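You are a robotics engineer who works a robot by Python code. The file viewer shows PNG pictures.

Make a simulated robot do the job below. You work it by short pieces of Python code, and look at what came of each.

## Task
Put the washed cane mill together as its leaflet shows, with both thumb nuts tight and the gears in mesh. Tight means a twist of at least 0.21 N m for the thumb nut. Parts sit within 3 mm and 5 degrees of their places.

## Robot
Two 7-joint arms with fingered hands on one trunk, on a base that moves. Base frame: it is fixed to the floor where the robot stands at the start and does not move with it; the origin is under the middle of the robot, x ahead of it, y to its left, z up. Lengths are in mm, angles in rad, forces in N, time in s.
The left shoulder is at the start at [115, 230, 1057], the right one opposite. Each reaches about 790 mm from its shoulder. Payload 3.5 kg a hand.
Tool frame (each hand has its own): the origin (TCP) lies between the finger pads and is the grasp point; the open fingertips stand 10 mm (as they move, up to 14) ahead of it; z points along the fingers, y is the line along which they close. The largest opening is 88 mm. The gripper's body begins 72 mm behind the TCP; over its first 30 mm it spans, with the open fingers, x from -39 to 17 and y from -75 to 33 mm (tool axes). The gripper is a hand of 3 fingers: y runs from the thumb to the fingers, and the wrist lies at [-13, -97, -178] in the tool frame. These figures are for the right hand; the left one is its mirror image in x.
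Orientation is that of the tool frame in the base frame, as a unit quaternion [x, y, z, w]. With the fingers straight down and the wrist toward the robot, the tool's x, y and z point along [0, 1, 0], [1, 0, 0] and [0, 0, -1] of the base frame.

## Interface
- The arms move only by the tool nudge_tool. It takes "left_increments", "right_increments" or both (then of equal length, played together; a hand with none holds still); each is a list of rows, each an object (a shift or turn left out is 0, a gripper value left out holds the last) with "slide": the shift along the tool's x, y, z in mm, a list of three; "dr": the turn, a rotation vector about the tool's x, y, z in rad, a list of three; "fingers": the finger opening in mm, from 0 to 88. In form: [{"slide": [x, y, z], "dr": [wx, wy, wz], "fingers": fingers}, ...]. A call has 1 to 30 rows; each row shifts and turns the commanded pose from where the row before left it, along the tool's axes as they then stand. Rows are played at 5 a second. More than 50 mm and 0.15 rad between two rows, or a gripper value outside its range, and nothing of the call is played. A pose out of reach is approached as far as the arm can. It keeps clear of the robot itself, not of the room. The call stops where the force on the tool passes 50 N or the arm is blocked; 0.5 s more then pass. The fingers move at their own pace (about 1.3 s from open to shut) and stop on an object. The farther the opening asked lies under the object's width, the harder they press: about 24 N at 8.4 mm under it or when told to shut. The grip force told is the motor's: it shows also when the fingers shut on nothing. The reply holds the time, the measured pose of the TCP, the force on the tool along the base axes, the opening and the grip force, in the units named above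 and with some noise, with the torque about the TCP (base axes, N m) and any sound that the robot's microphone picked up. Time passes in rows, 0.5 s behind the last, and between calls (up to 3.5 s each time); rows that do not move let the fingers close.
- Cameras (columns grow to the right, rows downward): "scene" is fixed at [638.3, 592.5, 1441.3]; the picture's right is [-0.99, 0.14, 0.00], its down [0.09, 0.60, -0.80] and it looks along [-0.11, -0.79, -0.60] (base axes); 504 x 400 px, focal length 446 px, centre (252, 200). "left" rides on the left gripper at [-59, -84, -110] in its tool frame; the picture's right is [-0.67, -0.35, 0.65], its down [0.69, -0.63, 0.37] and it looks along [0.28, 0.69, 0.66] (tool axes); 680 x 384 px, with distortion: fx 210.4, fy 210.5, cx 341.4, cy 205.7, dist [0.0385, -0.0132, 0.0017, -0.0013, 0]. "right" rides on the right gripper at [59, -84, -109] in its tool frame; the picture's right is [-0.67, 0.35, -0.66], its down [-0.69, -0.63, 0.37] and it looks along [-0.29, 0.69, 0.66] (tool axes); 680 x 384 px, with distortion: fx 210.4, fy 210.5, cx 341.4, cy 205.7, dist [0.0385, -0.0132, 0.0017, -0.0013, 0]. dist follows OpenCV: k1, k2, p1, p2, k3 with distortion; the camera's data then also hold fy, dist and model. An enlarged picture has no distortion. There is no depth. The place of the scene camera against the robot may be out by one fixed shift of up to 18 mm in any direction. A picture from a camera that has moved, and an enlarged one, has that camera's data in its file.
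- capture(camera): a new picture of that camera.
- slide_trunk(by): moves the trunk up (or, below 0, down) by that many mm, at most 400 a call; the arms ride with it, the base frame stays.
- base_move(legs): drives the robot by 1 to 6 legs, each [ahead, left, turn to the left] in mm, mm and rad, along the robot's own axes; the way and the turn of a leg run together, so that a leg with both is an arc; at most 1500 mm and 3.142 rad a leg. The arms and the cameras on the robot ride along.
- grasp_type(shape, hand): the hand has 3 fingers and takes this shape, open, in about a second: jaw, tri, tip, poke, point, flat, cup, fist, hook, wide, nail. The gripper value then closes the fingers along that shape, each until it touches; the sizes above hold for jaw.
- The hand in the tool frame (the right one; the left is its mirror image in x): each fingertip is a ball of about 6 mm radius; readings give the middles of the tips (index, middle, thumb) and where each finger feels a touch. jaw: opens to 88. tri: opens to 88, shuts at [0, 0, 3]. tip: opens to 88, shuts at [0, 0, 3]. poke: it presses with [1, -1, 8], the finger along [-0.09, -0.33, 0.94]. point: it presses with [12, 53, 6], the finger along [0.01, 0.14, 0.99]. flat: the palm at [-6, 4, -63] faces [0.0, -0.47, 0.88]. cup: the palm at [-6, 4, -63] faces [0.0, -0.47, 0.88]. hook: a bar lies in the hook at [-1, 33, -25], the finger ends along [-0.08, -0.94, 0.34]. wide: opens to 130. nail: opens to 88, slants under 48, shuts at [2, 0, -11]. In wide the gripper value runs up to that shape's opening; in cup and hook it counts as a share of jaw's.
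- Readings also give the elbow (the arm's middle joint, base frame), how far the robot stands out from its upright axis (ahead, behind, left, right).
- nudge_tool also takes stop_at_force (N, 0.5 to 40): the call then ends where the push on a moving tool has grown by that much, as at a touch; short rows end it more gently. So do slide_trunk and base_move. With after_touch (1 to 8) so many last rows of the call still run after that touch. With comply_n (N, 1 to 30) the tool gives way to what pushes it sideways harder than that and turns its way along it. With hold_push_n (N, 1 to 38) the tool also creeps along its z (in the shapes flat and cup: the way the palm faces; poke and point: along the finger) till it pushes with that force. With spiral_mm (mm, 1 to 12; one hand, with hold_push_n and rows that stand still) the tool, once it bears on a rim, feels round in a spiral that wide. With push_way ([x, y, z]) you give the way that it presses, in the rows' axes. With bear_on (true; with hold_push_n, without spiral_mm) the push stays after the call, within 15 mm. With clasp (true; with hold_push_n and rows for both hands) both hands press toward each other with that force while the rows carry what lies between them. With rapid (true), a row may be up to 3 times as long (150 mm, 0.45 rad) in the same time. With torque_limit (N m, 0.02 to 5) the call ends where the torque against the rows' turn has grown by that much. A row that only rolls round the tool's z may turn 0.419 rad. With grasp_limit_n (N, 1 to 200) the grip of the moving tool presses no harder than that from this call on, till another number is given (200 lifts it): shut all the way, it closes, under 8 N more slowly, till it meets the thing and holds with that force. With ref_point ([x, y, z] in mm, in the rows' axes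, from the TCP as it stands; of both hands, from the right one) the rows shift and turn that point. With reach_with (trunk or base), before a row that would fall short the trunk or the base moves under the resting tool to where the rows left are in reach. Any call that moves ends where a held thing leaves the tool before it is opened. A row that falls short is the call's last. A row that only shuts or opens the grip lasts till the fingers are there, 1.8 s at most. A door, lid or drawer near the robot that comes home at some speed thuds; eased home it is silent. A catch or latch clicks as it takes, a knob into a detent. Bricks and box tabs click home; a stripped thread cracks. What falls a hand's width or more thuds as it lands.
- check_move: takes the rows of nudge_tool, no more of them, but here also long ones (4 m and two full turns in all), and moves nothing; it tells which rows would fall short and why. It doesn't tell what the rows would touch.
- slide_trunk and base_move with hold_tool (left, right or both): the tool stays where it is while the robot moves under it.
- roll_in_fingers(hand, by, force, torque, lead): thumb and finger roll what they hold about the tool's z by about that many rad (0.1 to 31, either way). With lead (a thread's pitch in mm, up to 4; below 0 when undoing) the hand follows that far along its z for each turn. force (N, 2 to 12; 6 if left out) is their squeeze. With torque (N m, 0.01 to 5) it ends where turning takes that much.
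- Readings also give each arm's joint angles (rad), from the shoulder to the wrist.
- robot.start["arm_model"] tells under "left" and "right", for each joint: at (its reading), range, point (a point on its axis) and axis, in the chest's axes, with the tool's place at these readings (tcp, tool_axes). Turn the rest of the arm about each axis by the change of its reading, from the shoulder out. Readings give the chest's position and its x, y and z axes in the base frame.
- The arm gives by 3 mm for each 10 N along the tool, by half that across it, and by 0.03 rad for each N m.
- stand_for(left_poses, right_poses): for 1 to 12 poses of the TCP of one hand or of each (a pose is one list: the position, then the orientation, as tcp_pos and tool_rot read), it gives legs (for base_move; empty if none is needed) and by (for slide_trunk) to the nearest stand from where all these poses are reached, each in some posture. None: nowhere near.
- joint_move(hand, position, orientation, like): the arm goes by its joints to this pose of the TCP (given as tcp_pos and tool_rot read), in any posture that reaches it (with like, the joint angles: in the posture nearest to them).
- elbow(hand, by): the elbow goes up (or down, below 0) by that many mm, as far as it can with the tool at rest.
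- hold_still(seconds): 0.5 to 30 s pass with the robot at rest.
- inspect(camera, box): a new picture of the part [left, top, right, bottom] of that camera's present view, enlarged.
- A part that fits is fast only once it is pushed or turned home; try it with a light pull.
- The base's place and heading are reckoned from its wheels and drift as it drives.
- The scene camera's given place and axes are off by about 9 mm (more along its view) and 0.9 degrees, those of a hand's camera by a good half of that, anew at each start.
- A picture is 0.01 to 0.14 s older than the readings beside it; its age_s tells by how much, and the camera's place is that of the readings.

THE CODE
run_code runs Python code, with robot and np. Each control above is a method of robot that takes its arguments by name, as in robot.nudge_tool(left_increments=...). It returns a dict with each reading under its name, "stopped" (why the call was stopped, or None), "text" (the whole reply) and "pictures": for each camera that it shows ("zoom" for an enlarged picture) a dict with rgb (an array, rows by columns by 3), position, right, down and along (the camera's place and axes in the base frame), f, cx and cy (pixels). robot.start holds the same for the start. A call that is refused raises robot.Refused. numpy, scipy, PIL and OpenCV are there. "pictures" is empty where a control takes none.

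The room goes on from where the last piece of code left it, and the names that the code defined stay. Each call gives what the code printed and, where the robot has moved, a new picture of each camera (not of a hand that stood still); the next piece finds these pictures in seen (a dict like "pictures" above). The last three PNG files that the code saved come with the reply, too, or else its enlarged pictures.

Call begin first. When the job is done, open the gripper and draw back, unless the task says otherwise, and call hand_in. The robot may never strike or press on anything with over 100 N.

Request:
begin()

```text
The code runs in /workdir/runs/start0.
time_s: 0.0
left_tcp_pos: [504.6, 79.7, 1161.7]
left_tool_rot: [0.707, 0.707, 0.0, -0.001]
left_ft_force: [-0.2, -0.6, -0.3]
left_torque: [-0.01, 0.01, -0.02]
left_grip_width: 87.8
left_finger_force: 0.1
left_shape: jaw
left_fingertips: [[-5.1, 49.1, 1.5], [9.5, 49.6, 2.6], [-0.1, -50.2, 1.2]]
left_joint angles: [2.416, 1.04, -1.229, 1.714, 2.347, -2.105, 1.937]
left_elbow: [326.4, 351.6, 1236.5]
right_tcp_pos: [435.2, -282.4, 1157.1]
right_tool_rot: [0.707, 0.707, 0.0, -0.001]
right_ft_force: [-0.3, 0.8, -0.8]
right_torque: [0.0, -0.02, 0.01]
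right_grip_width: 87.4
right_finger_force: 0.1
right_shape: jaw
right_fingertips: [[5.3, 48.9, 2.1], [-9.1, 49.9, 2.7], [-0.4, -50.7, 0.8]]
right_joint angles: [1.991, 1.648, -0.717, 2.0, 2.581, -2.281, 1.726]
right_elbow: [224.5, -491.7, 1160.7]
trunk travel left (down, up): [-125.0, 330.0]
robot x, y, heading: [-2.6, -2.0, -0.004]
stands out: [569.0, 238.0, 413.0, 562.0]
chest position: [57.9, -1.1, 1038.5]
chest axes: [[0.9585, 0.0002, -0.2851], [0.0, 1.0, 0.0008], [0.2851, -0.0007, 0.9585]]
at 0 s; pictures: scene, right, left
```

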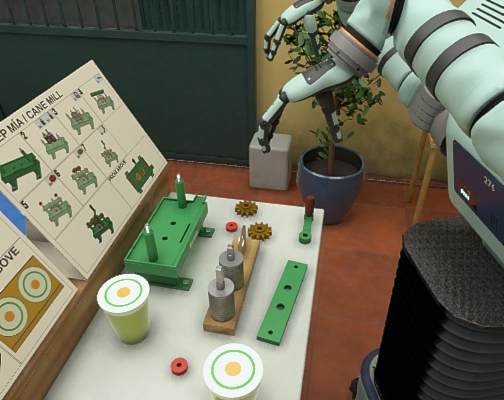

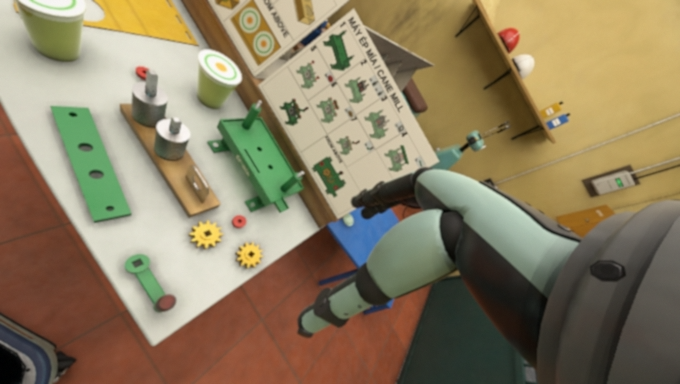

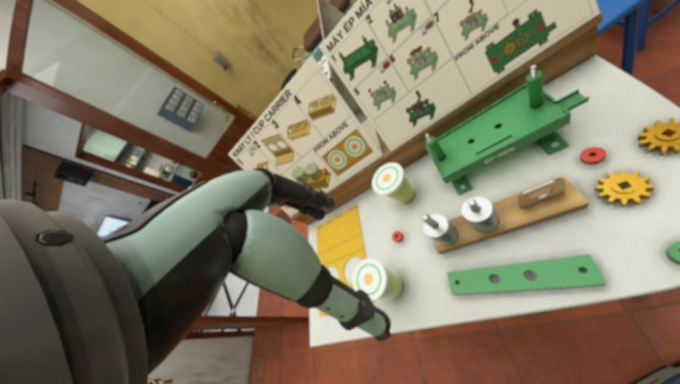

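```python
import numpy as np, cv2, json
from PIL import Image
print(robot.start.keys())
print(robot.start['arm_model'])
for k,v in robot.start['pictures'].items(): print(k,{a:b for a,b in v.items() if a!='rgb'})
r=robot.inspect(camera='right',box=[250,0,450,225])
r=robot.inspect(camera='left',box=[320,0,600,160])
r=robot.inspect(camera='scene',box=[0,55,180,280])
print(r['text'])
```

```text
dict_keys(['stopped', 'text', 'time_s', 'left_tcp_pos', 'left_tool_rot', 'left_ft_force', 'left_torque', 'left_grip_width', 'left_finger_force', 'left_shape', 'left_fingertips', 'left_joint angles', 'left_elbow', 'right_tcp_pos', 'right_tool_rot', 'right_ft_force', 'right_torque', 'right_grip_width', 'right_finger_force', 'right_shape', 'right_fingertips', 'right_joint angles', 'right_elbow', 'trunk travel left (down, up)', 'robot x, y, heading', 'stands out', 'chest position', 'chest axes', 'pictures', 'arm_model'])
{'left': {'at': [2.41606, 1.04091, -1.22819, 1.71444, 2.34764, -2.10417, 1.93801], 'range': [[-1.15192, 2.96706], [-0.40143, 2.56563], [-2.56563, 2.56563], [0.03491, 2.51327], [-2.86234, 2.86234], [-2.86234, 2.86234], [-3.00197, 3.00197]], 'point': [[35.8, 173.8, 0.2], [48.9, 230.9, 33.5], [92.9, 274.5, 99.3], [200.4, 351.0, 266.2], [223.9, 276.1, 321.3], [242.8, 95.3, 390.2], [287.2, 95.3, 357.7]], 'axis': [[0.0009, -0.9556, -0.2948], [-0.7506, -0.1955, 0.6312], [-0.4869, -0.4822, -0.7283], [0.857, -0.1027, -0.505], [-0.0973, 0.9301, -0.3543], [-0.8814, 0.3097, -0.3567], [-0.8067, -0.0002, 0.591]], 'slides': [False, False, False, False, False, False, False], 'tcp': [386.9, 82.6, 247.9], 'tool_axes': [[-0.0009, 1.0, -0.001], [0.9575, 0.0011, 0.2886], [0.2886, -0.0007, -0.9575]]}, 'right': {'at': [1.99055, 1.64794, -0.71733, 2.00067, 2.58204, -2.28202, 1.72613], 'range':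 [[-1.15192, 2.96706], [-0.40143, 2.56563], [-2.56563, 2.56563], [0.03491, 2.51327], [-2.86234, 2.86234], [-2.86234, 2.86234], [-3.00197, 3.00197]], 'point': [[35.7, -172.2, 0.5], [53.8, -231.3, 27.4], [71.9, -313.1, 61.3], [122.0, -491.7, 165.5], [145.8, -440.9, 243.4], [178.2, -293.4, 365.8], [222.5, -293.5, 333.2]], 'axis': [[-0.0013, -0.9551, 0.2962], [0.4109, -0.2706, -0.8706], [0.2001, -0.9049, 0.3757], [-0.9404, -0.0698, 0.3329], [0.1666, 0.7588, 0.6296], [0.9097, 0.1331, 0.3933], [0.8059, -0.001, -0.592]], 'slides': [False, False, False, False, False, False, False], 'tcp': [322.1, -280.9, 223.3], 'tool_axes': [[0.001, 1.0, -0.0003], [0.9578, -0.0009, 0.2874], [0.2874, -0.0006, -0.9578]]}}
scene {'position': array([ 638.3,  592.5, 1441.3]), 'right': array([-0.9899,  0.142 ,  0.    ]), 'down': array([ 0.0856,  0.5965, -0.7981]), 'along': array([-0.1133, -0.79  , -0.6026]), 'f': 445.6, 'cx': 252.0, 'cy': 200.0, 'age_s': 0.061}
right {'position': array([ 350.9, -224.6, 1267.6]), 'right': array([ 0.3493, -0.6711,  0.6539]), 'down': array([-0.6304, -0.6846, -0.3659]), 'along': array([ 0.6932, -0.2843, -0.6622]), 'f': 210.4, 'cx': 341.4, 'cy': 205.7, 'fy': 210.5, 'dist': array([ 0.0385, -0.0132,  0.0017, -0.0013,  0.    ]), 'model': 'radial', 'age_s': 0.03}
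left {'position': array([ 420.7,   22.1, 1272.6]), 'right': array([-0.3482, -0.6702, -0.6554]), 'down': array([-0.6301,  0.685 , -0.3657]), 'along': array([ 0.694 ,  0.2857, -0.6608]), 'f': 210.4, 'cx': 341.4, 'cy': 205.7, 'fy': 210.5, 'dist': array([ 0.0385, -0.0132,  0.0017, -0.0013,  0.    ]), 'model': 'radial', 'age_s': 0.041}
1.78 times; it has an f, cx and cy of its own
at 0 s; pictures: 002_zoom.png, 003_zoom.png, 004_zoom.png
```

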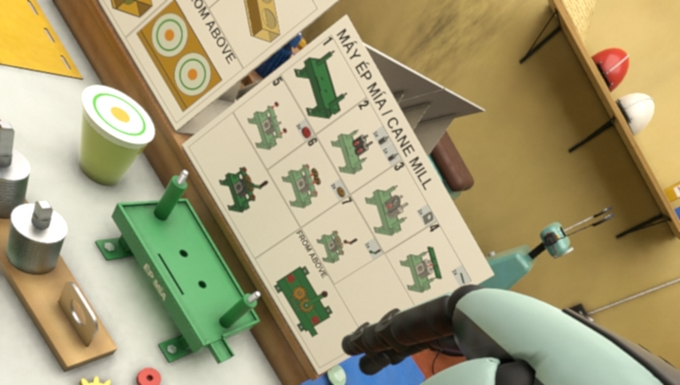

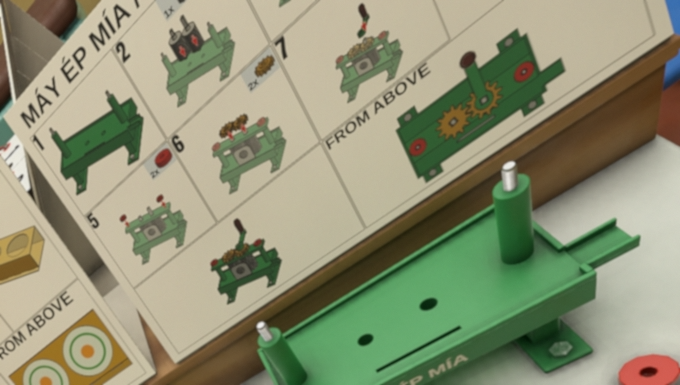

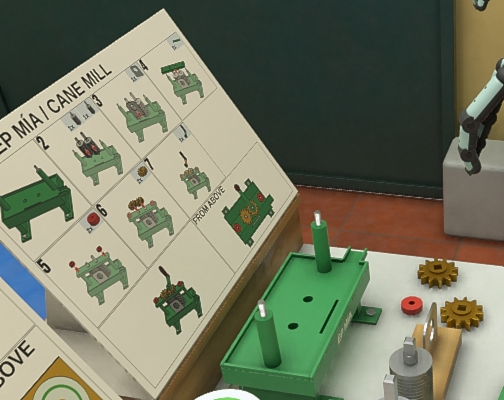

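```python
def zoom(cam,box,name=None,up=1):
    r=robot.inspect(camera=cam,box=[int(b) for b in box])
    p=r['pictures']['zoom']
    if name:
        im=Image.fromarray(p['rgb'])
        if up!=1: im=im.resize((int(im.width*up),int(im.height*up)),Image.LANCZOS)
        im.save(name)
    return p
a=zoom('scene',[15,85,95,150],'a.png',2)
b=zoom('scene',[35,130,115,195],'b.png',2)
c=zoom('right',[300,20,420,110],'c.png',2)
```

```text
at 0 s; pictures: a.png, b.png, c.png
```

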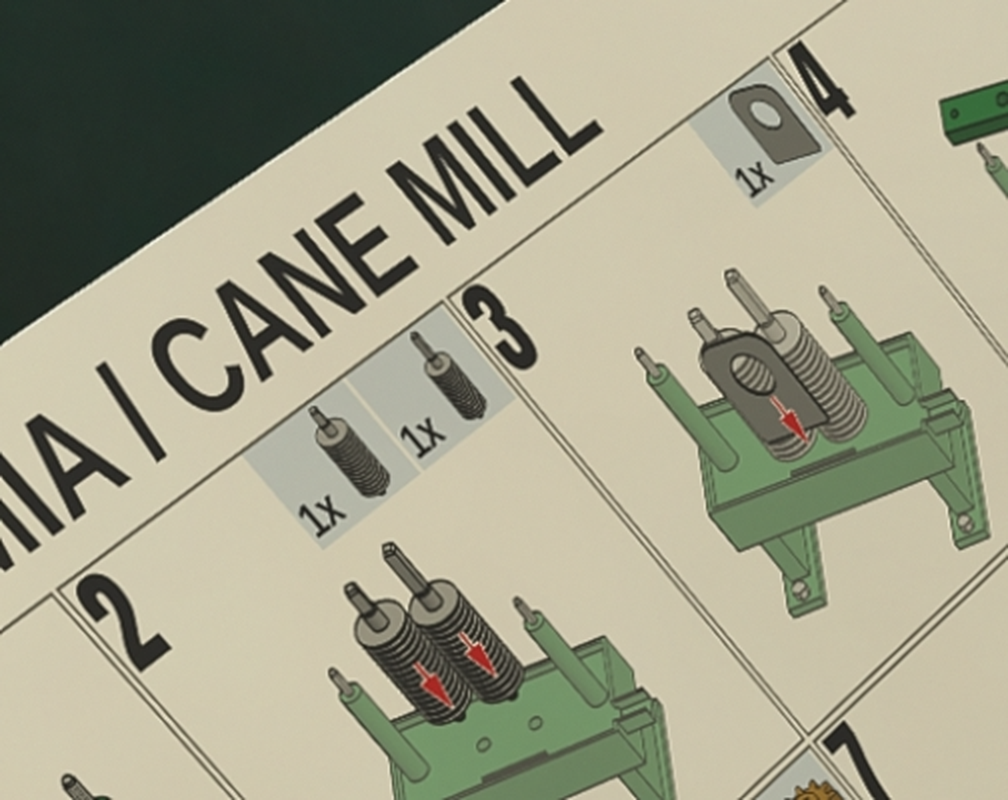

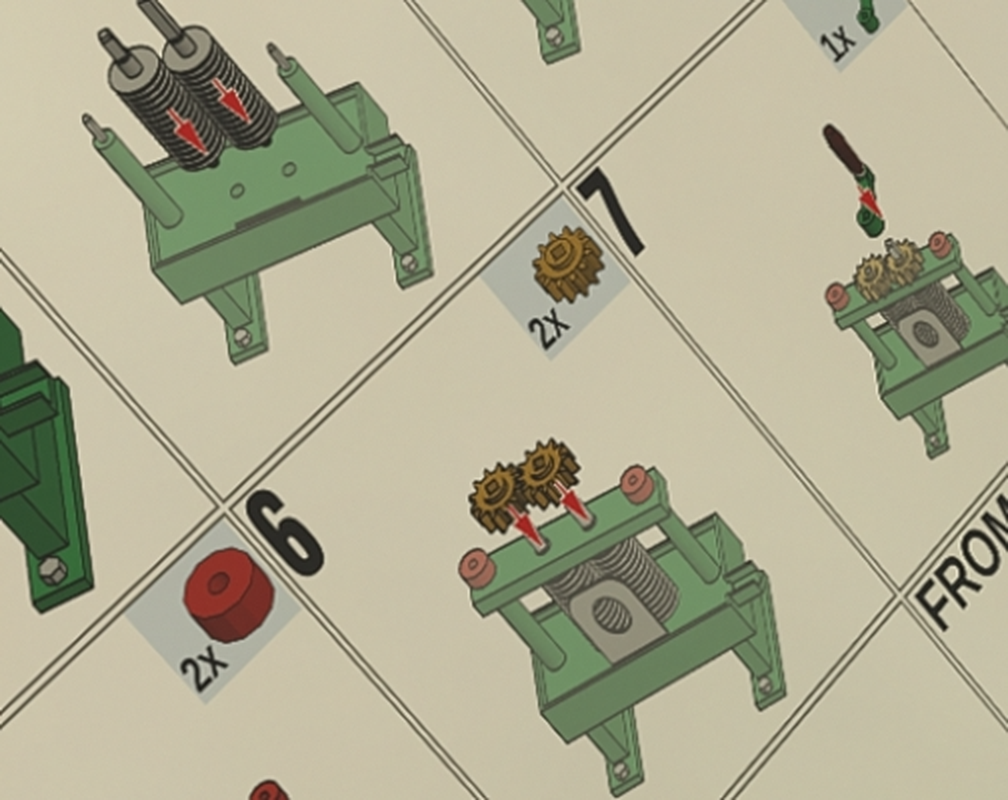

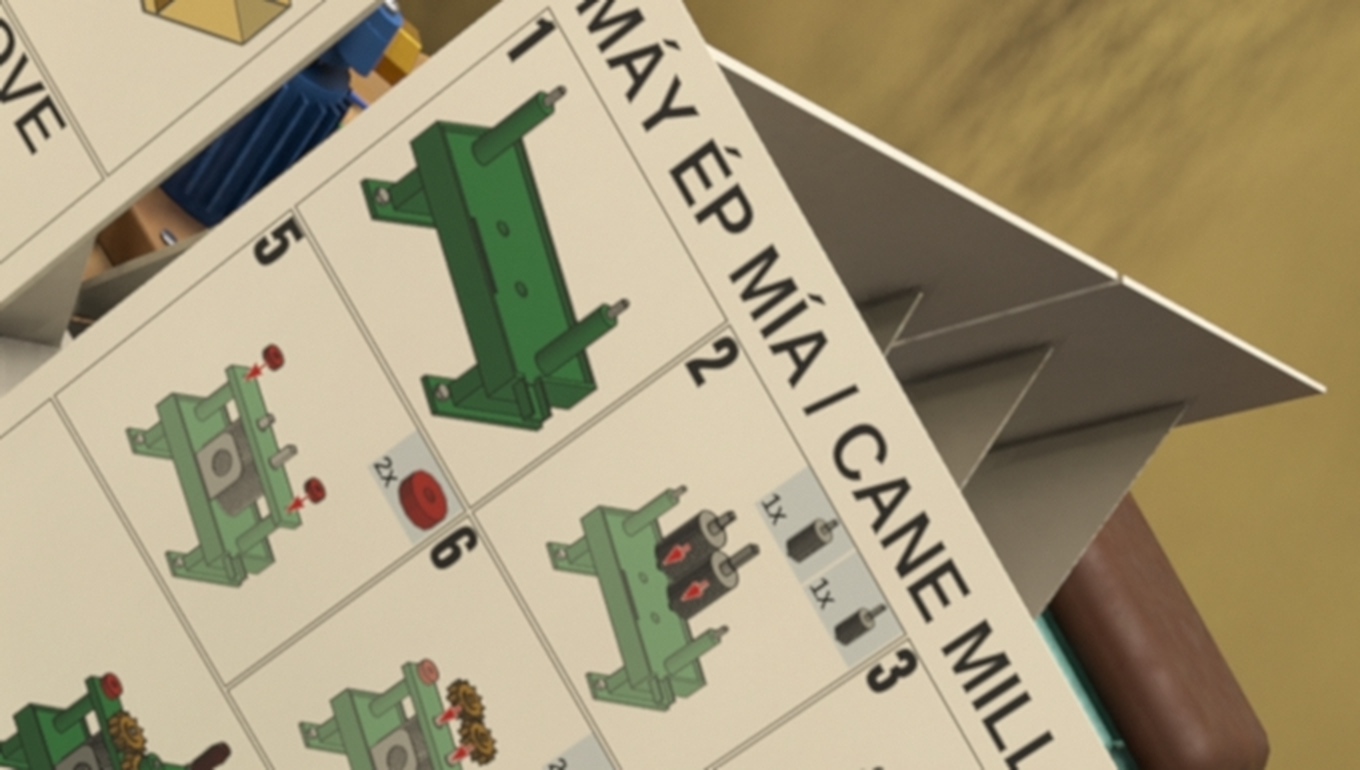

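```python
a=zoom('scene',[70,65,140,125],'a.png',2)
b=zoom('scene',[95,130,175,205],'b.png',2)
c=zoom('left',[465,0,575,80],'c.png',2)
```

```text
at 0 s; pictures: a.png, b.png, c.png
```

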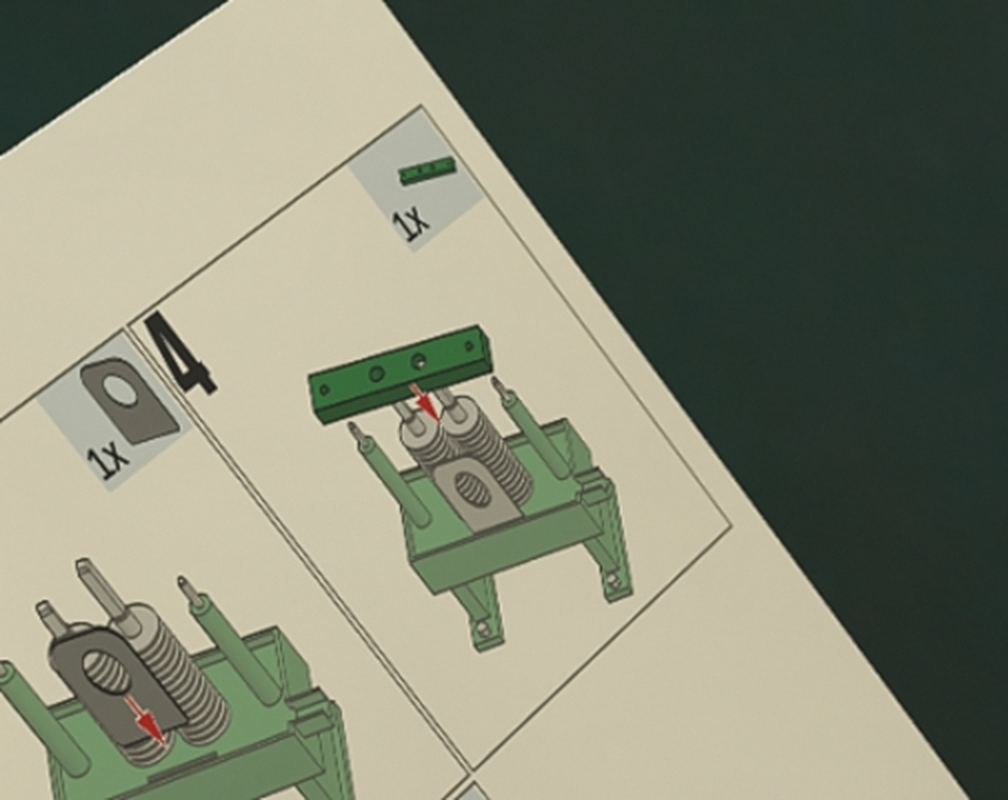

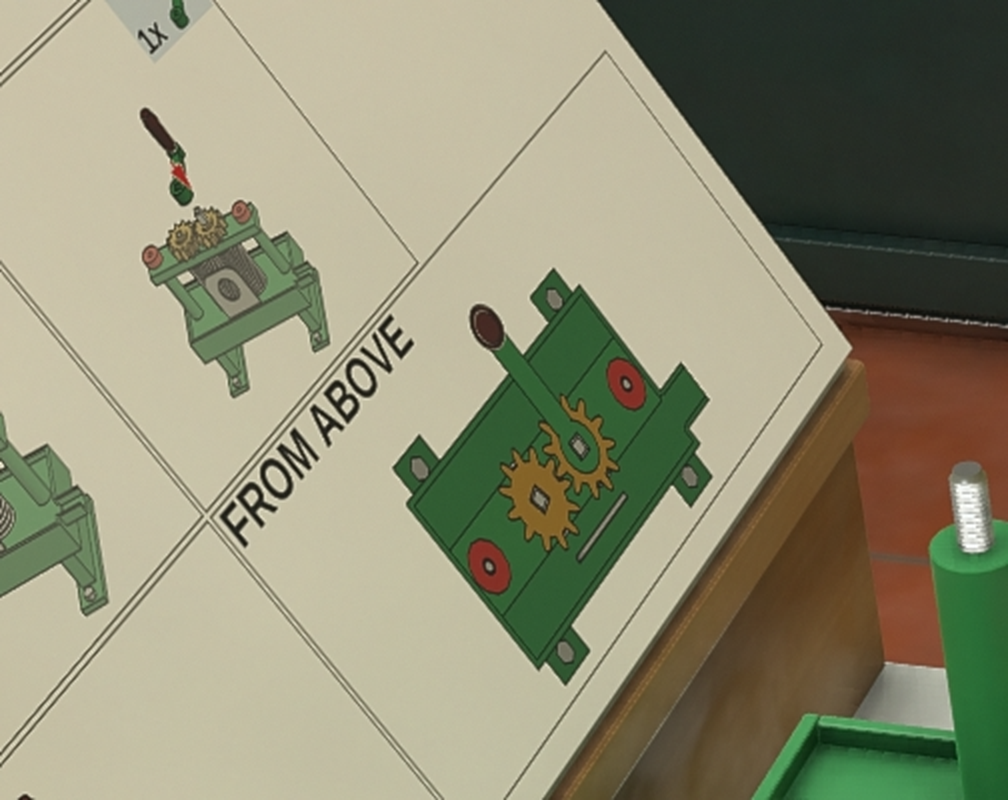

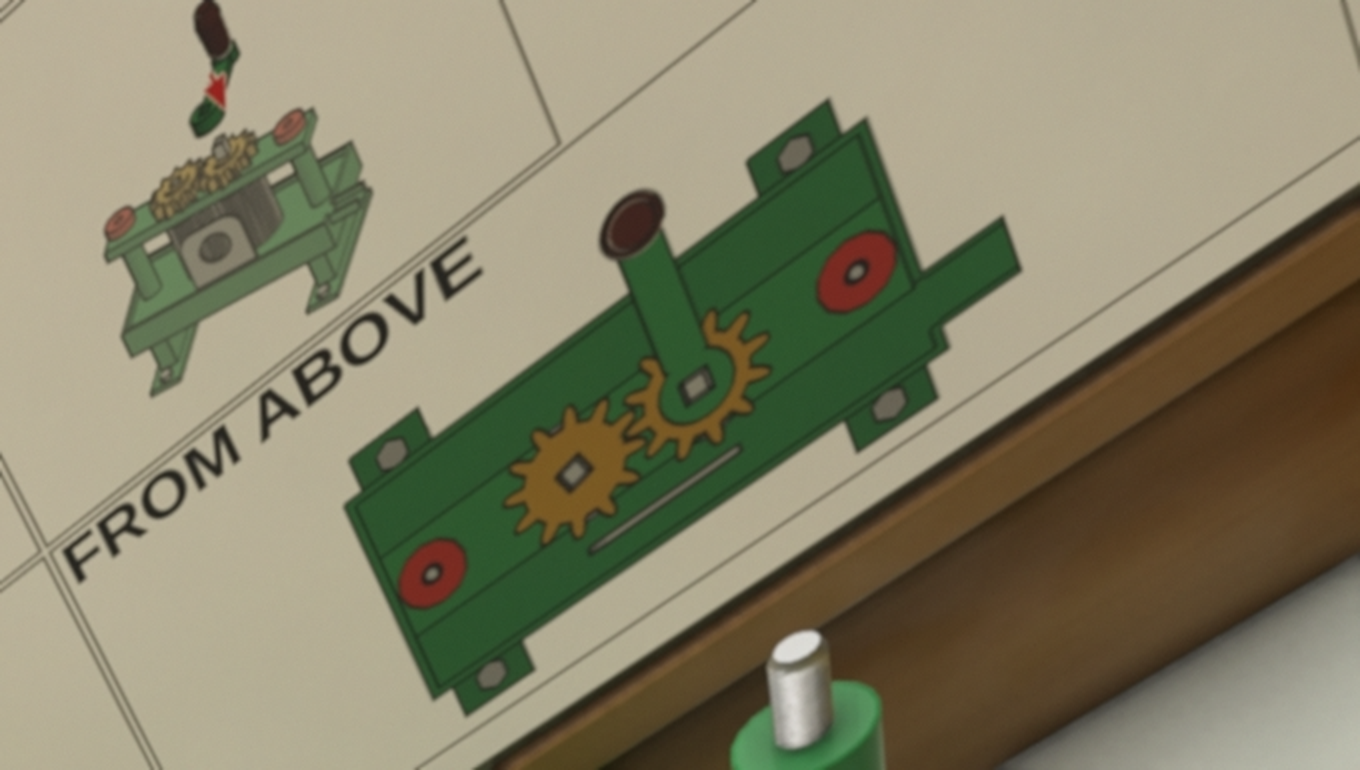

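```python
a=zoom('scene',[115,165,235,295],'a.png',2)
b=zoom('scene',[190,215,310,345],'b.png',2)
c=zoom('scene',[215,185,325,260],'c.png',2)
```

```text
at 0 s; pictures: a.png, b.png, c.png
```

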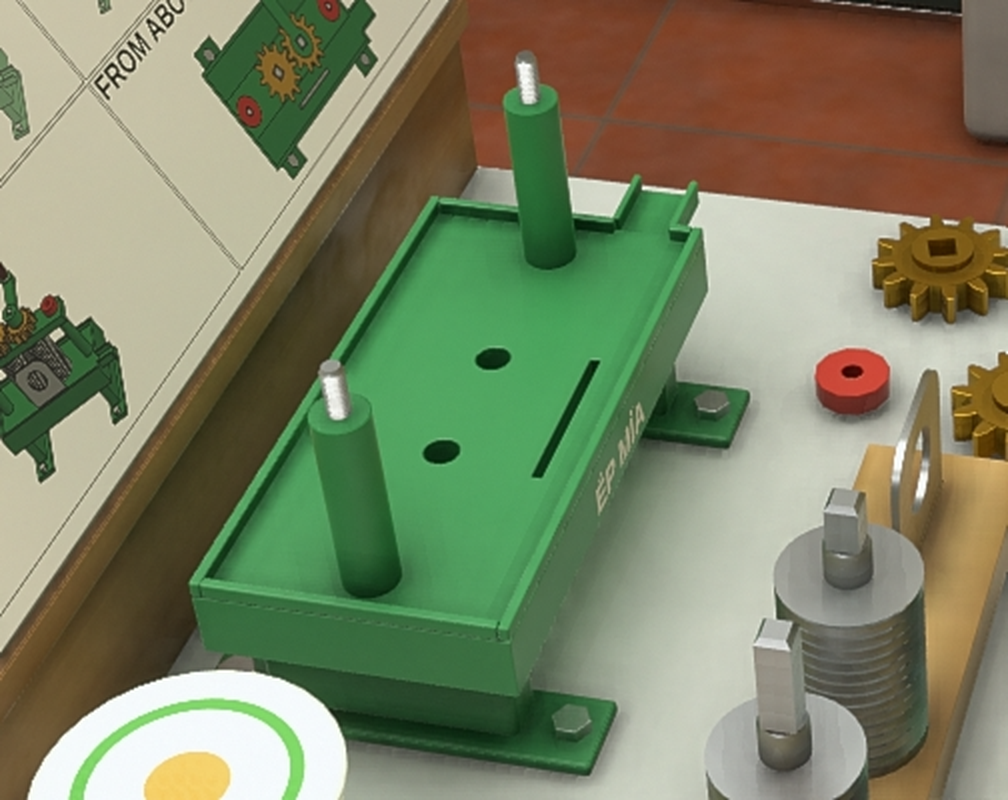

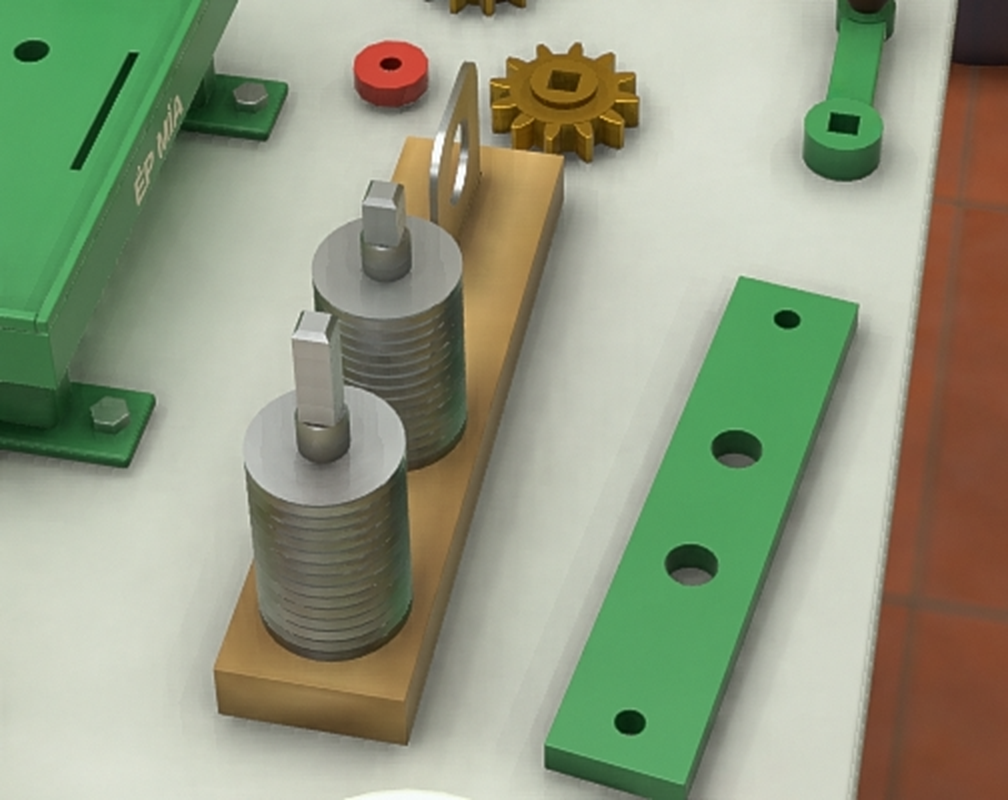

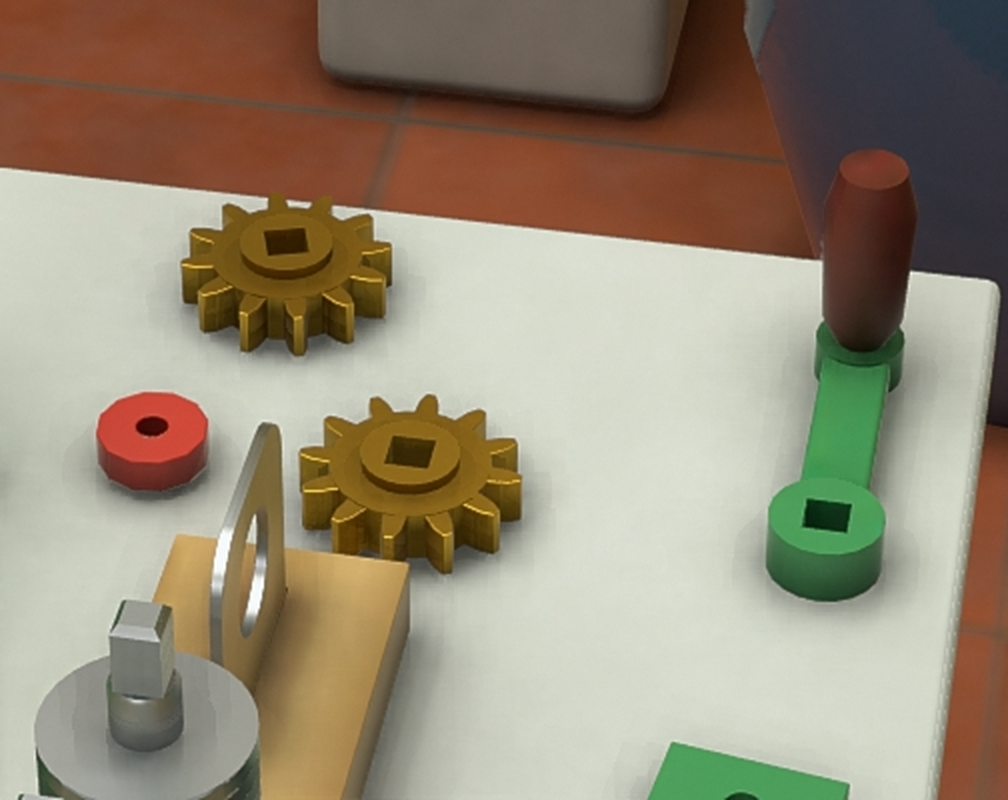

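```python
import time, pickle
from scipy.spatial.transform import Rotation as Rot
from scipy.optimize import least_squares
np.set_printoptions(precision=3,suppress=True,linewidth=160)
def ray(p,u,v):
    if 'dist' in p and p['dist'] is not None and np.any(p['dist']):
        K=np.array([[p['f'],0,p['cx']],[0,p.get('fy',p['f']),p['cy']],[0,0,1]])
        x,y=cv2.undistortPoints(np.array([[[u,v]]],float),K,np.array(p['dist'],float))[0,0]
    else:
        x=(u-p['cx'])/p['f']; y=(v-p['cy'])/p.get('fy',p['f'])
    d=x*np.array(p['right'])+y*np.array(p['down'])+np.array(p['along'])
    return np.array(p['position'],float),d/np.linalg.norm(d)
def proj(p,X):
    X=np.atleast_2d(X)-p['position']
    c=np.stack([X@p['right'],X@p['down'],X@p['along']],1)
    x=c[:,0]/c[:,2]; y=c[:,1]/c[:,2]
    if 'dist' in p and p['dist'] is not None:
        k1,k2,p1,p2,k3=p['dist']; r2=x*x+y*y; s=1+k1*r2+k2*r2*r2+k3*r2**3
        x,y=x*s+2*p1*x*y+p2*(r2+2*x*x), y*s+p1*(r2+2*y*y)+2*p2*x*y
    return np.stack([x*p['f']+p['cx'],y*p.get('fy',p['f'])+p['cy']],1)
def onz(p,u,v,z):
    o,d=ray(p,u,v); return o+d*(z-o[2])/d[2]
def tri(obs):
    A=np.zeros((3,3));b=np.zeros(3);rs=[]
    for p,u,v in obs:
        o,d=ray(p,u,v); M=np.eye(3)-np.outer(d,d); A+=M;b+=M@o; rs.append((o,M))
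    X=np.linalg.solve(A,b)
    return X,[round(float(np.linalg.norm(M@(X-o))),1) for o,M in rs]
S0=robot.start['pictures']
print({k:v for k,v in a.items() if k!='rgb'})
zl=zoom('left',[415,55,680,205],'a.png',2)
zr=zoom('right',[100,85,340,280],'b.png',2)
print({k:v for k,v in zl.items() if k!='rgb'},zl['rgb'].shape)
print({k:v for k,v in zr.items() if k!='rgb'},zr['rgb'].shape)
```

```text
{'position': array([ 638.3,  592.5, 1441.3]), 'right': array([-0.99 ,  0.142,  0.   ]), 'down': array([ 0.086,  0.597, -0.798]), 'along': array([-0.113, -0.79 , -0.603]), 'f': 1371.1, 'cx': 488.9, 'cy': 107.7, 'age_s': 0.061}
{'position': array([ 420.7,   22.1, 1272.6]), 'right': array([-0.348, -0.67 , -0.655]), 'down': array([-0.63 ,  0.685, -0.366]), 'along': array([ 0.694,  0.286, -0.661]), 'f': 521.2, 'cx': -180.0, 'cy': 385.5, 'age_s': 0.041} (385, 680, 3)
{'position': array([ 350.9, -224.6, 1267.6]), 'right': array([ 0.349, -0.671,  0.654]), 'down': array([-0.63 , -0.685, -0.366]), 'along': array([ 0.693, -0.284, -0.662]), 'f': 418.5, 'cx': 574.1, 'cy': 237.9, 'age_s': 0.03} (385, 680, 3)
at 0 s; pictures: a.png, b.png
```

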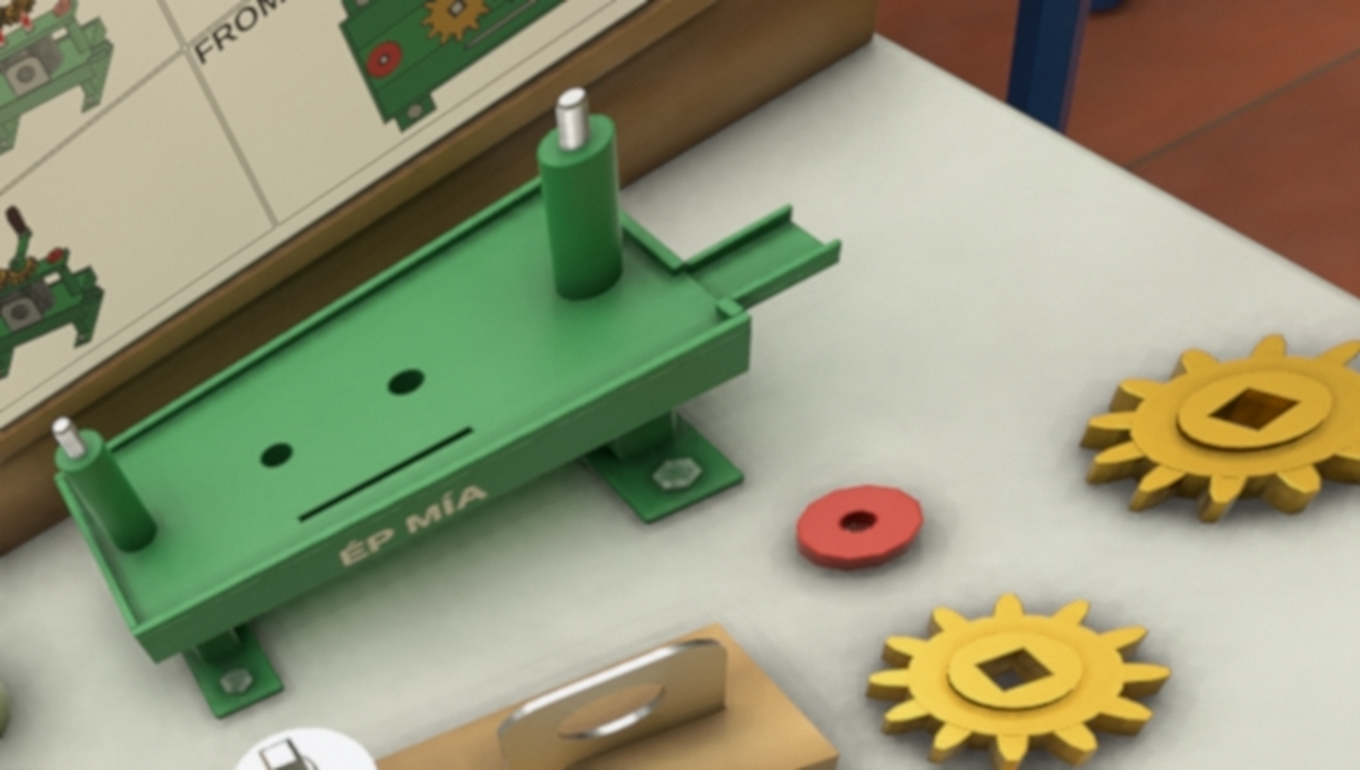

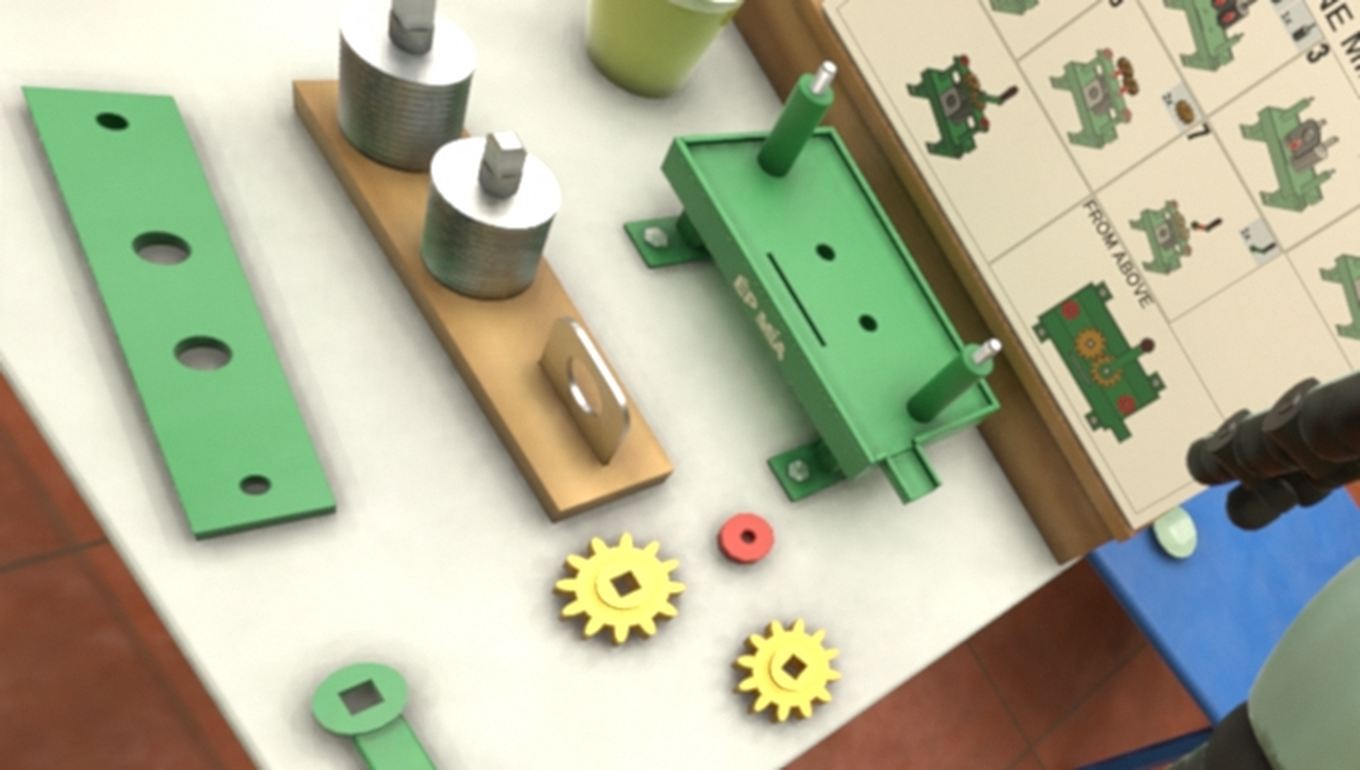

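```python
sa=zoom('scene',[115,165,235,295]); sb=zoom('scene',[190,215,310,345]); sc=zoom('scene',[215,185,325,260])
def h(p,u,v): return (p,u/2,v/2)
F={
'studR':[h(zl,571,96),h(zr,996,345),h(sa,525,58)],
'studL':[h(zl,63,424),h(zr,829,67),h(sa,331,368)],
'holeR':[h(zl,406,381),h(zr,868,323),h(sa,492,358)],
'holeL':[h(zl,276,455),h(zr,825,252),h(sa,441,451)],
'slotR':[h(zl,471,430),h(zr,824,344),h(sa,595,362)],
'slotL':[h(zl,301,519),h(zr,771,254),h(sa,537,476)],
'nut1':[h(zl,858,520),h(zr,748,537),h(sc,152,426)],
'gearA':[h(zl,1014,668),h(zr,625,584),h(sc,410,452)],
'gearB':[h(zl,1254,409),h(zr,794,666),h(sc,286,241)],
'boltR':[h(zl,677,472),h(zr,797,469),h(sa,712,401)],
'boltL':[h(zl,235,681),h(zr,655,236),h(sa,572,718)],
'rollS':[h(zl,278,752),h(zr,507,141),h(sb,384,189)],
'crank':[h(zr,361,696),h(sc,827,515)],
'barR':[h(zr,255,484),h(sb,787,319)],
'barr':[h(zr,203,353),h(sb,736,448)],
'barl':[h(zr,161,248),h(sb,691,565)],
'barL':[h(zr,112,121),h(sb,629,722)],
}
for k,o in F.items():
    print(k,*tri(o), tri(o[:2])[0])
```

```text
studR [ 695.409 -244.599  909.849] [7.7, 12.7, 20.0] [ 707.576 -251.298  909.992]
studL [754.422 -72.692 912.802] [5.1, 12.8, 17.4] [768.306 -75.754 910.613]
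holeR [ 716.499 -183.137  820.527] [6.1, 12.3, 18.2] [ 727.666 -188.075  819.515]
holeL [ 733.509 -133.271  821.578] [5.4, 12.5, 17.5] [ 745.816 -137.453  818.984]
slotR [ 680.149 -176.047  819.5  ] [5.3, 12.5, 17.8] [ 688.964 -180.437  820.817]
slotL [ 701.549 -115.983  820.668] [4.5, 13.0, 17.3] [ 712.879 -119.841  818.484]
nut1 [ 584.14  -227.478  758.186] [6.2, 10.6, 16.7] [ 589.827 -230.727  763.922]
gearA [ 519.047 -200.995  761.606] [5.8, 9.6, 14.8] [ 523.235 -203.209  770.794]
gearB [ 539.392 -297.902  761.213] [7.0, 10.5, 17.0] [ 543.866 -299.546  771.255]
boltR [ 639.449 -218.582  759.003] [6.4, 11.3, 17.7] [ 645.852 -222.404  763.805]
boltL [695.74  -56.063 762.712] [3.9, 12.0, 15.8] [705.504 -58.891 760.621]
rollS [602.319 -27.666 874.716] [4.0, 9.7, 13.7] [608.849 -30.345 875.77 ]
crank [ 415.694 -159.081  756.747] [9.8, 9.8] [ 415.694 -159.081  756.747]
barR [459.35  -62.165 757.181] [9.7, 9.7] [459.35  -62.165 757.181]
barr [489.288  -5.016 759.628] [9.6, 9.6] [489.288  -5.016 759.628]
barl [513.5    41.624 761.347] [9.6, 9.6] [513.5    41.624 761.347]
barL [543.385  98.277 764.012] [9.8, 9.8] [543.385  98.277 764.012]
at 0 s; pictures: 016_zoom.png, 017_zoom.png, 018_zoom.png
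```

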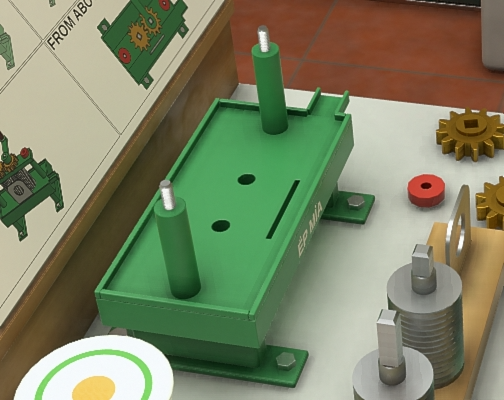

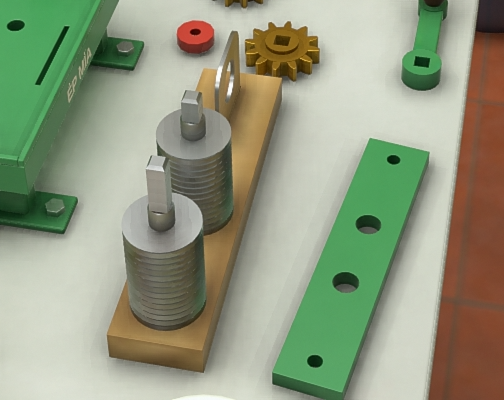

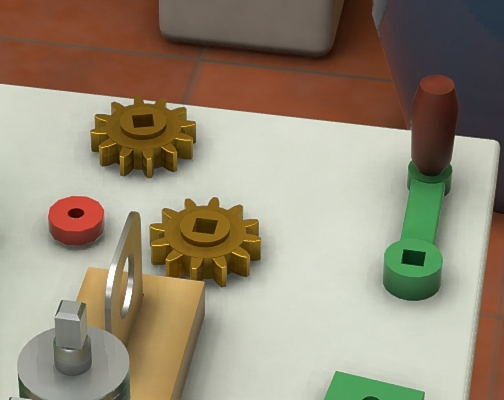

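```python
for nm,(u,v) in dict(cornerFR=(153,345),edgeF=(0,100),cornerBR=(330,226),nut2=(142,72),cup1=(218,68),cup2=(45,10),crankh=(165,302)).items():
    print(nm,onz(S0['right'],u,v,750))
for nm,(u,v) in dict(cornerFL=(310,347),edge=(680,293),cornerBR=(594,56),nut2=(397,236)).items():
    print(nm,onz(S0['left'],u,v,752))
print('nut2',tri([(S0['right'],142,72),(S0['left'],397,236)]))
print('cup1top',tri([(S0['right'],220,67),(S0['left'],388,179)]))
print('rollL',tri([(S0['right'],152,77),(S0['left'],427,218)]))
print('leaflet TL',tri([(S0['right'],352,9),(S0['left'],321,45)]))
print('leaflet TR',tri([(S0['right'],440,162),(S0['scene'],93,60)]))
print('leaflet BR',tri([(S0['right'],336,218),(S0['left'],601,14)]))
print('leaflet BL',tri([(S0['right'],259,85),(S0['left'],388,147)]))
def Rdown(yaw):
    # tool z down, tool y at heading yaw (rad) in base xy
    y=np.array([np.cos(yaw),np.sin(yaw),0]); z=np.array([0,0,-1.]); x=np.cross(y,z)
    return np.stack([x,y,z],1)
def q(R): return Rot.from_matrix(R).as_quat().tolist()
def pose(p,R): return [float(v) for v in p]+q(R)
ya=np.radians(-19)
P=[pose([768,-76,905],Rdown(ya)),pose([707,-251,905],Rdown(ya)),pose([746,-137,860],Rdown(ya)),pose([630,45,820],Rdown(ya)),pose([501,18,757],Rdown(-0.47)),pose([416,-159,760],Rdown(ya)),pose([544,-300,757],Rdown(ya)),pose([738,-163,1000],Rdown(ya))]
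print(robot.stand_for(right_poses=P)['text'])
print(robot.stand_for(right_poses=P+[pose([700,170,757],Rdown(0.5))])['text'])
```

```text
cornerFR [ 346.352 -274.333  750.   ]
edgeF [502.545 161.531 750.   ]
cornerBR [ 784.267 -446.327  750.   ]
nut2 [731.386 153.651 750.   ]
cup1 [929.949 123.98  750.   ]
cup2 [681.984 316.217 750.   ]
crankh [ 399.891 -240.289  750.   ]
cornerFL [633.602 561.425 752.   ]
edge [ 386.243 -120.85   752.   ]
cornerBR [ 741.056 -413.003  752.   ]
nut2 [721.514 143.89  752.   ]
nut2 (array([714.251, 139.411, 769.335]), [2.5, 2.5])
cup1top (array([803.666,  48.246, 862.792]), [5.3, 5.3])
rollL (array([635.24 ,  43.454, 884.925]), [2.9, 2.9])
leaflet TL (array([1025.972,  -61.911, 1111.817]), [2.1, 2.1])
leaflet TR (array([ 856.456, -453.504, 1103.741]), [19.5, 19.5])
leaflet BR (array([ 732.25 , -405.578,  853.624]), [1.0, 1.0])
leaflet BL (array([896.519,  -9.487, 847.96 ]), [1.5, 1.5])
legs: [[150.0, 75.0, 0.0]]
by: 100.0
legs: [[150.0, 225.0, 0.0]]
by: 100.0
at 0 s; pictures: scene
```

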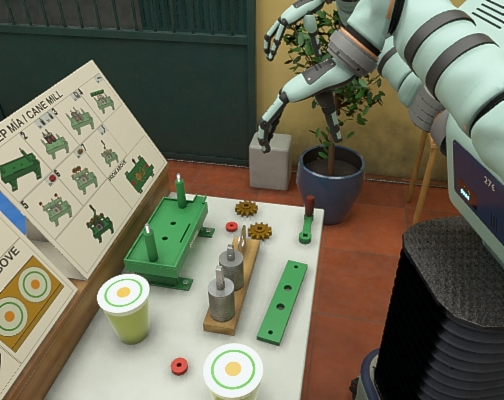

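```python
a=zoom('scene',[300,200,504,400],'a.png',2)
b=zoom('right',[0,200,250,384],'b.png',2)
for z in (0,100,200,300): print(z,onz(S0['right'],75,358,z),onz(S0['scene'],352,392,z))
```

```text
0 [ 221.085 -180.1      0.   ] [ 183.645 -170.591    0.   ]
100 [ 231.326 -183.611  100.   ] [ 215.19  -117.646  100.   ]
200 [ 241.567 -187.121  200.   ] [246.735 -64.702 200.   ]
300 [ 251.808 -190.632  300.   ] [278.279 -11.757 300.   ]
at 0 s; pictures: a.png, b.png
```

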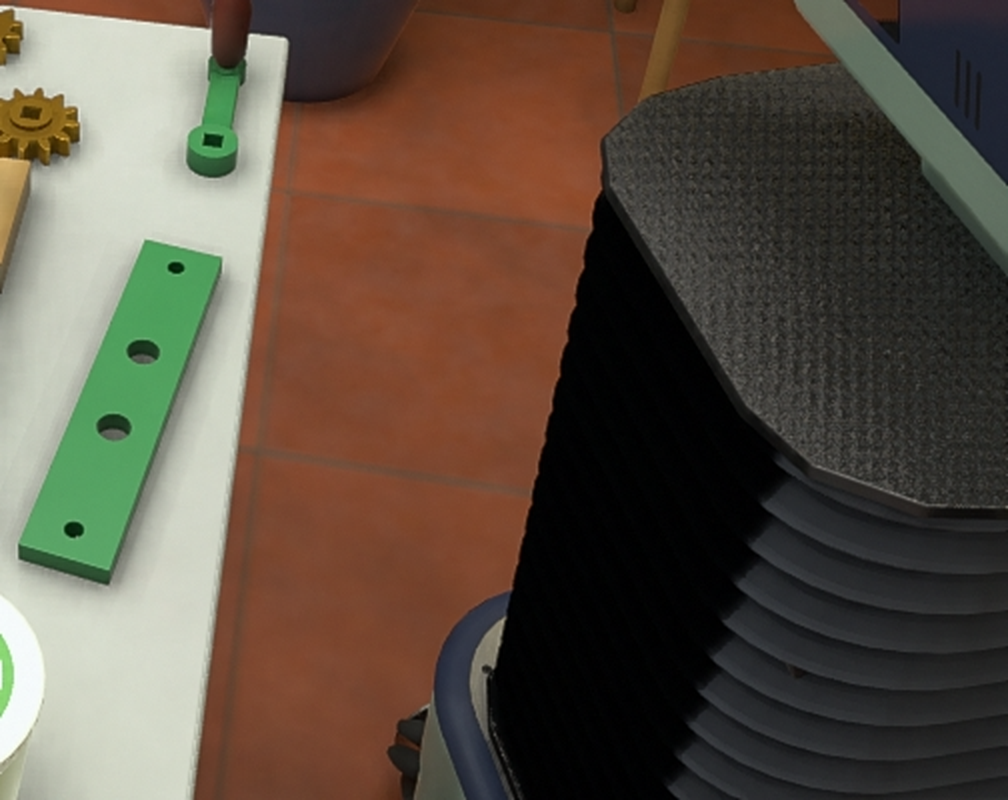

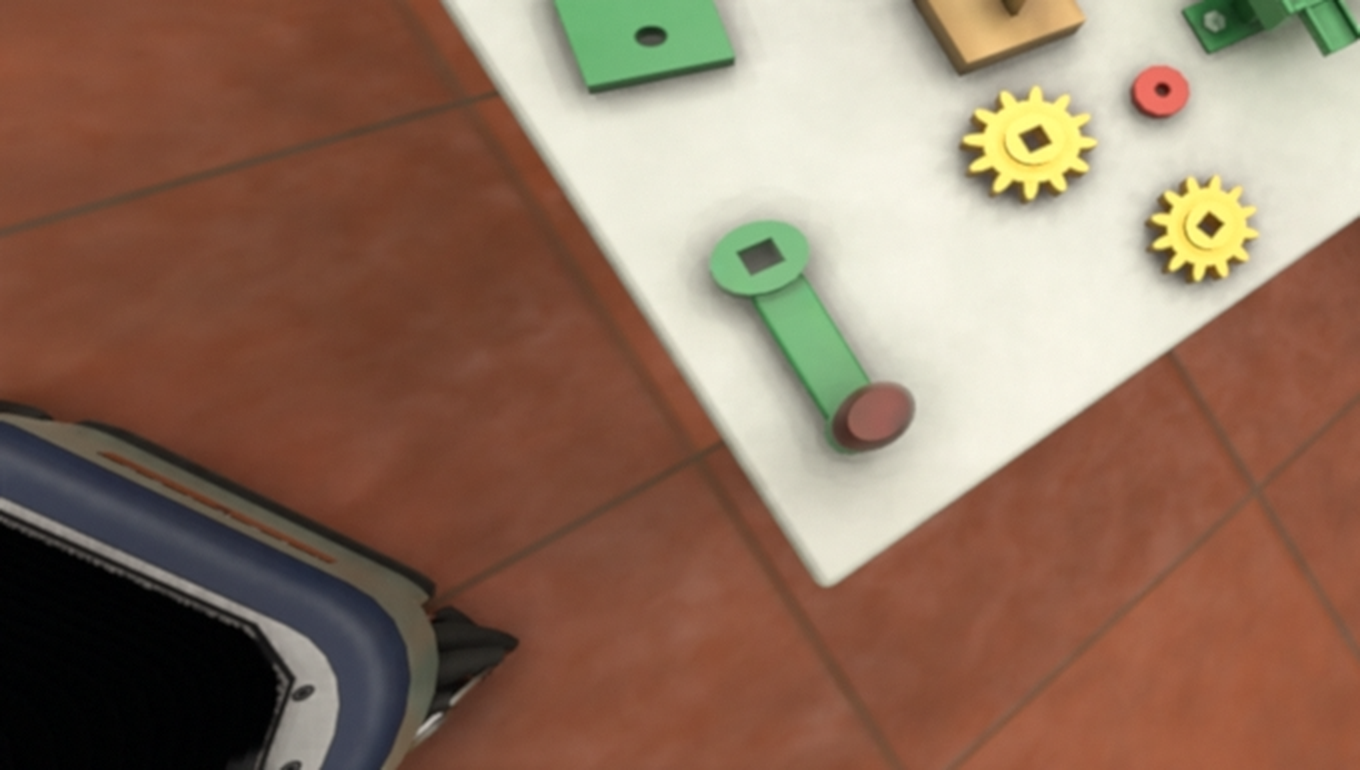

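```python
r=robot.slide_trunk(by=80); print(r['text'])
r=robot.base_move(legs=[[0,0,-0.328],[105,150,0]]); print(r['text'])
last=r
```

```text
time_s: 1.5
left_tcp_pos: [507.2, 80.3, 1240.4]
left_tool_rot: [0.707, 0.707, 0.001, -0.001]
left_ft_force: [0.1, -0.4, -0.2]
left_torque: [-0.01, -0.03, 0.01]
left_grip_width: 87.8
left_finger_force: 0.1
left_shape: jaw
left_fingertips: [[-5.1, 49.1, 1.5], [9.5, 49.6, 2.6], [-0.1, -50.2, 1.2]]
left_joint angles: [2.375, 1.004, -1.445, 1.627, 2.253, -1.836, 1.723]
left_elbow: [281.8, 340.1, 1345.1]
right_tcp_pos: [436.7, -284.0, 1235.9]
right_tool_rot: [0.707, 0.708, 0.0, -0.001]
right_ft_force: [-0.2, -0.2, 0.6]
right_torque: [0.0, 0.01, 0.0]
right_grip_width: 87.5
right_finger_force: 0.0
right_shape: jaw
right_fingertips: [[5.3, 48.9, 2.1], [-9.1, 49.9, 2.7], [-0.4, -50.7, 0.8]]
right_joint angles: [1.943, 1.606, -0.923, 1.95, 2.405, -2.072, 1.552]
right_elbow: [191.0, -487.8, 1261.4]
trunk travel left (down, up): [-205.0, 250.0]
robot x, y, heading: [-2.7, -2.0, -0.004]
stands out: [570.0, 230.0, 406.0, 555.0]
chest position: [21.8, -1.1, 1127.7]
chest axes: [[0.9858, 0.0002, -0.1678], [0.0, 1.0, 0.0009], [0.1678, -0.0008, 0.9858]]
time_s: 4.7
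left_tcp_pos: [650.9, 23.7, 1242.8]
left_tool_rot: [0.813, 0.583, 0.001, 0.0]
left_ft_force: [0.0, -0.2, 0.3]
left_torque: [0.0, -0.01, 0.0]
left_grip_width: 87.8
left_finger_force: 0.1
left_shape: jaw
left_fingertips: [[-5.1, 49.1, 1.5], [9.5, 49.6, 2.6], [-0.1, -50.2, 1.2]]
left_joint angles: [2.381, 1.005, -1.443, 1.628, 2.257, -1.838, 1.726]
left_elbow: [522.6, 343.2, 1343.0]
right_tcp_pos: [467.9, -298.5, 1237.7]
right_tool_rot: [0.814, 0.581, 0.0, -0.001]
right_ft_force: [-1.2, -0.5, -1.4]
right_torque: [-0.01, -0.01, 0.0]
right_grip_width: 87.5
right_finger_force: 0.0
right_shape: jaw
right_fingertips: [[5.3, 48.9, 2.1], [-9.1, 49.9, 2.7], [-0.4, -50.7, 0.8]]
right_joint angles: [1.948, 1.607, -0.922, 1.95, 2.409, -2.075, 1.553]
right_elbow: [167.6, -416.8, 1261.0]
trunk travel left (down, up): [-205.0, 250.0]
robot x, y, heading: [142.5, 110.7, -0.329]
stands out: [569.0, 258.0, 407.0, 554.0]
chest position: [168.6, 101.5, 1126.0]
chest axes: [[0.9329, -0.3184, -0.1682], [0.3231, 0.9464, 0.0001], [0.1592, -0.0545, 0.9857]]
at 5 s; pictures: scene, right, left
```

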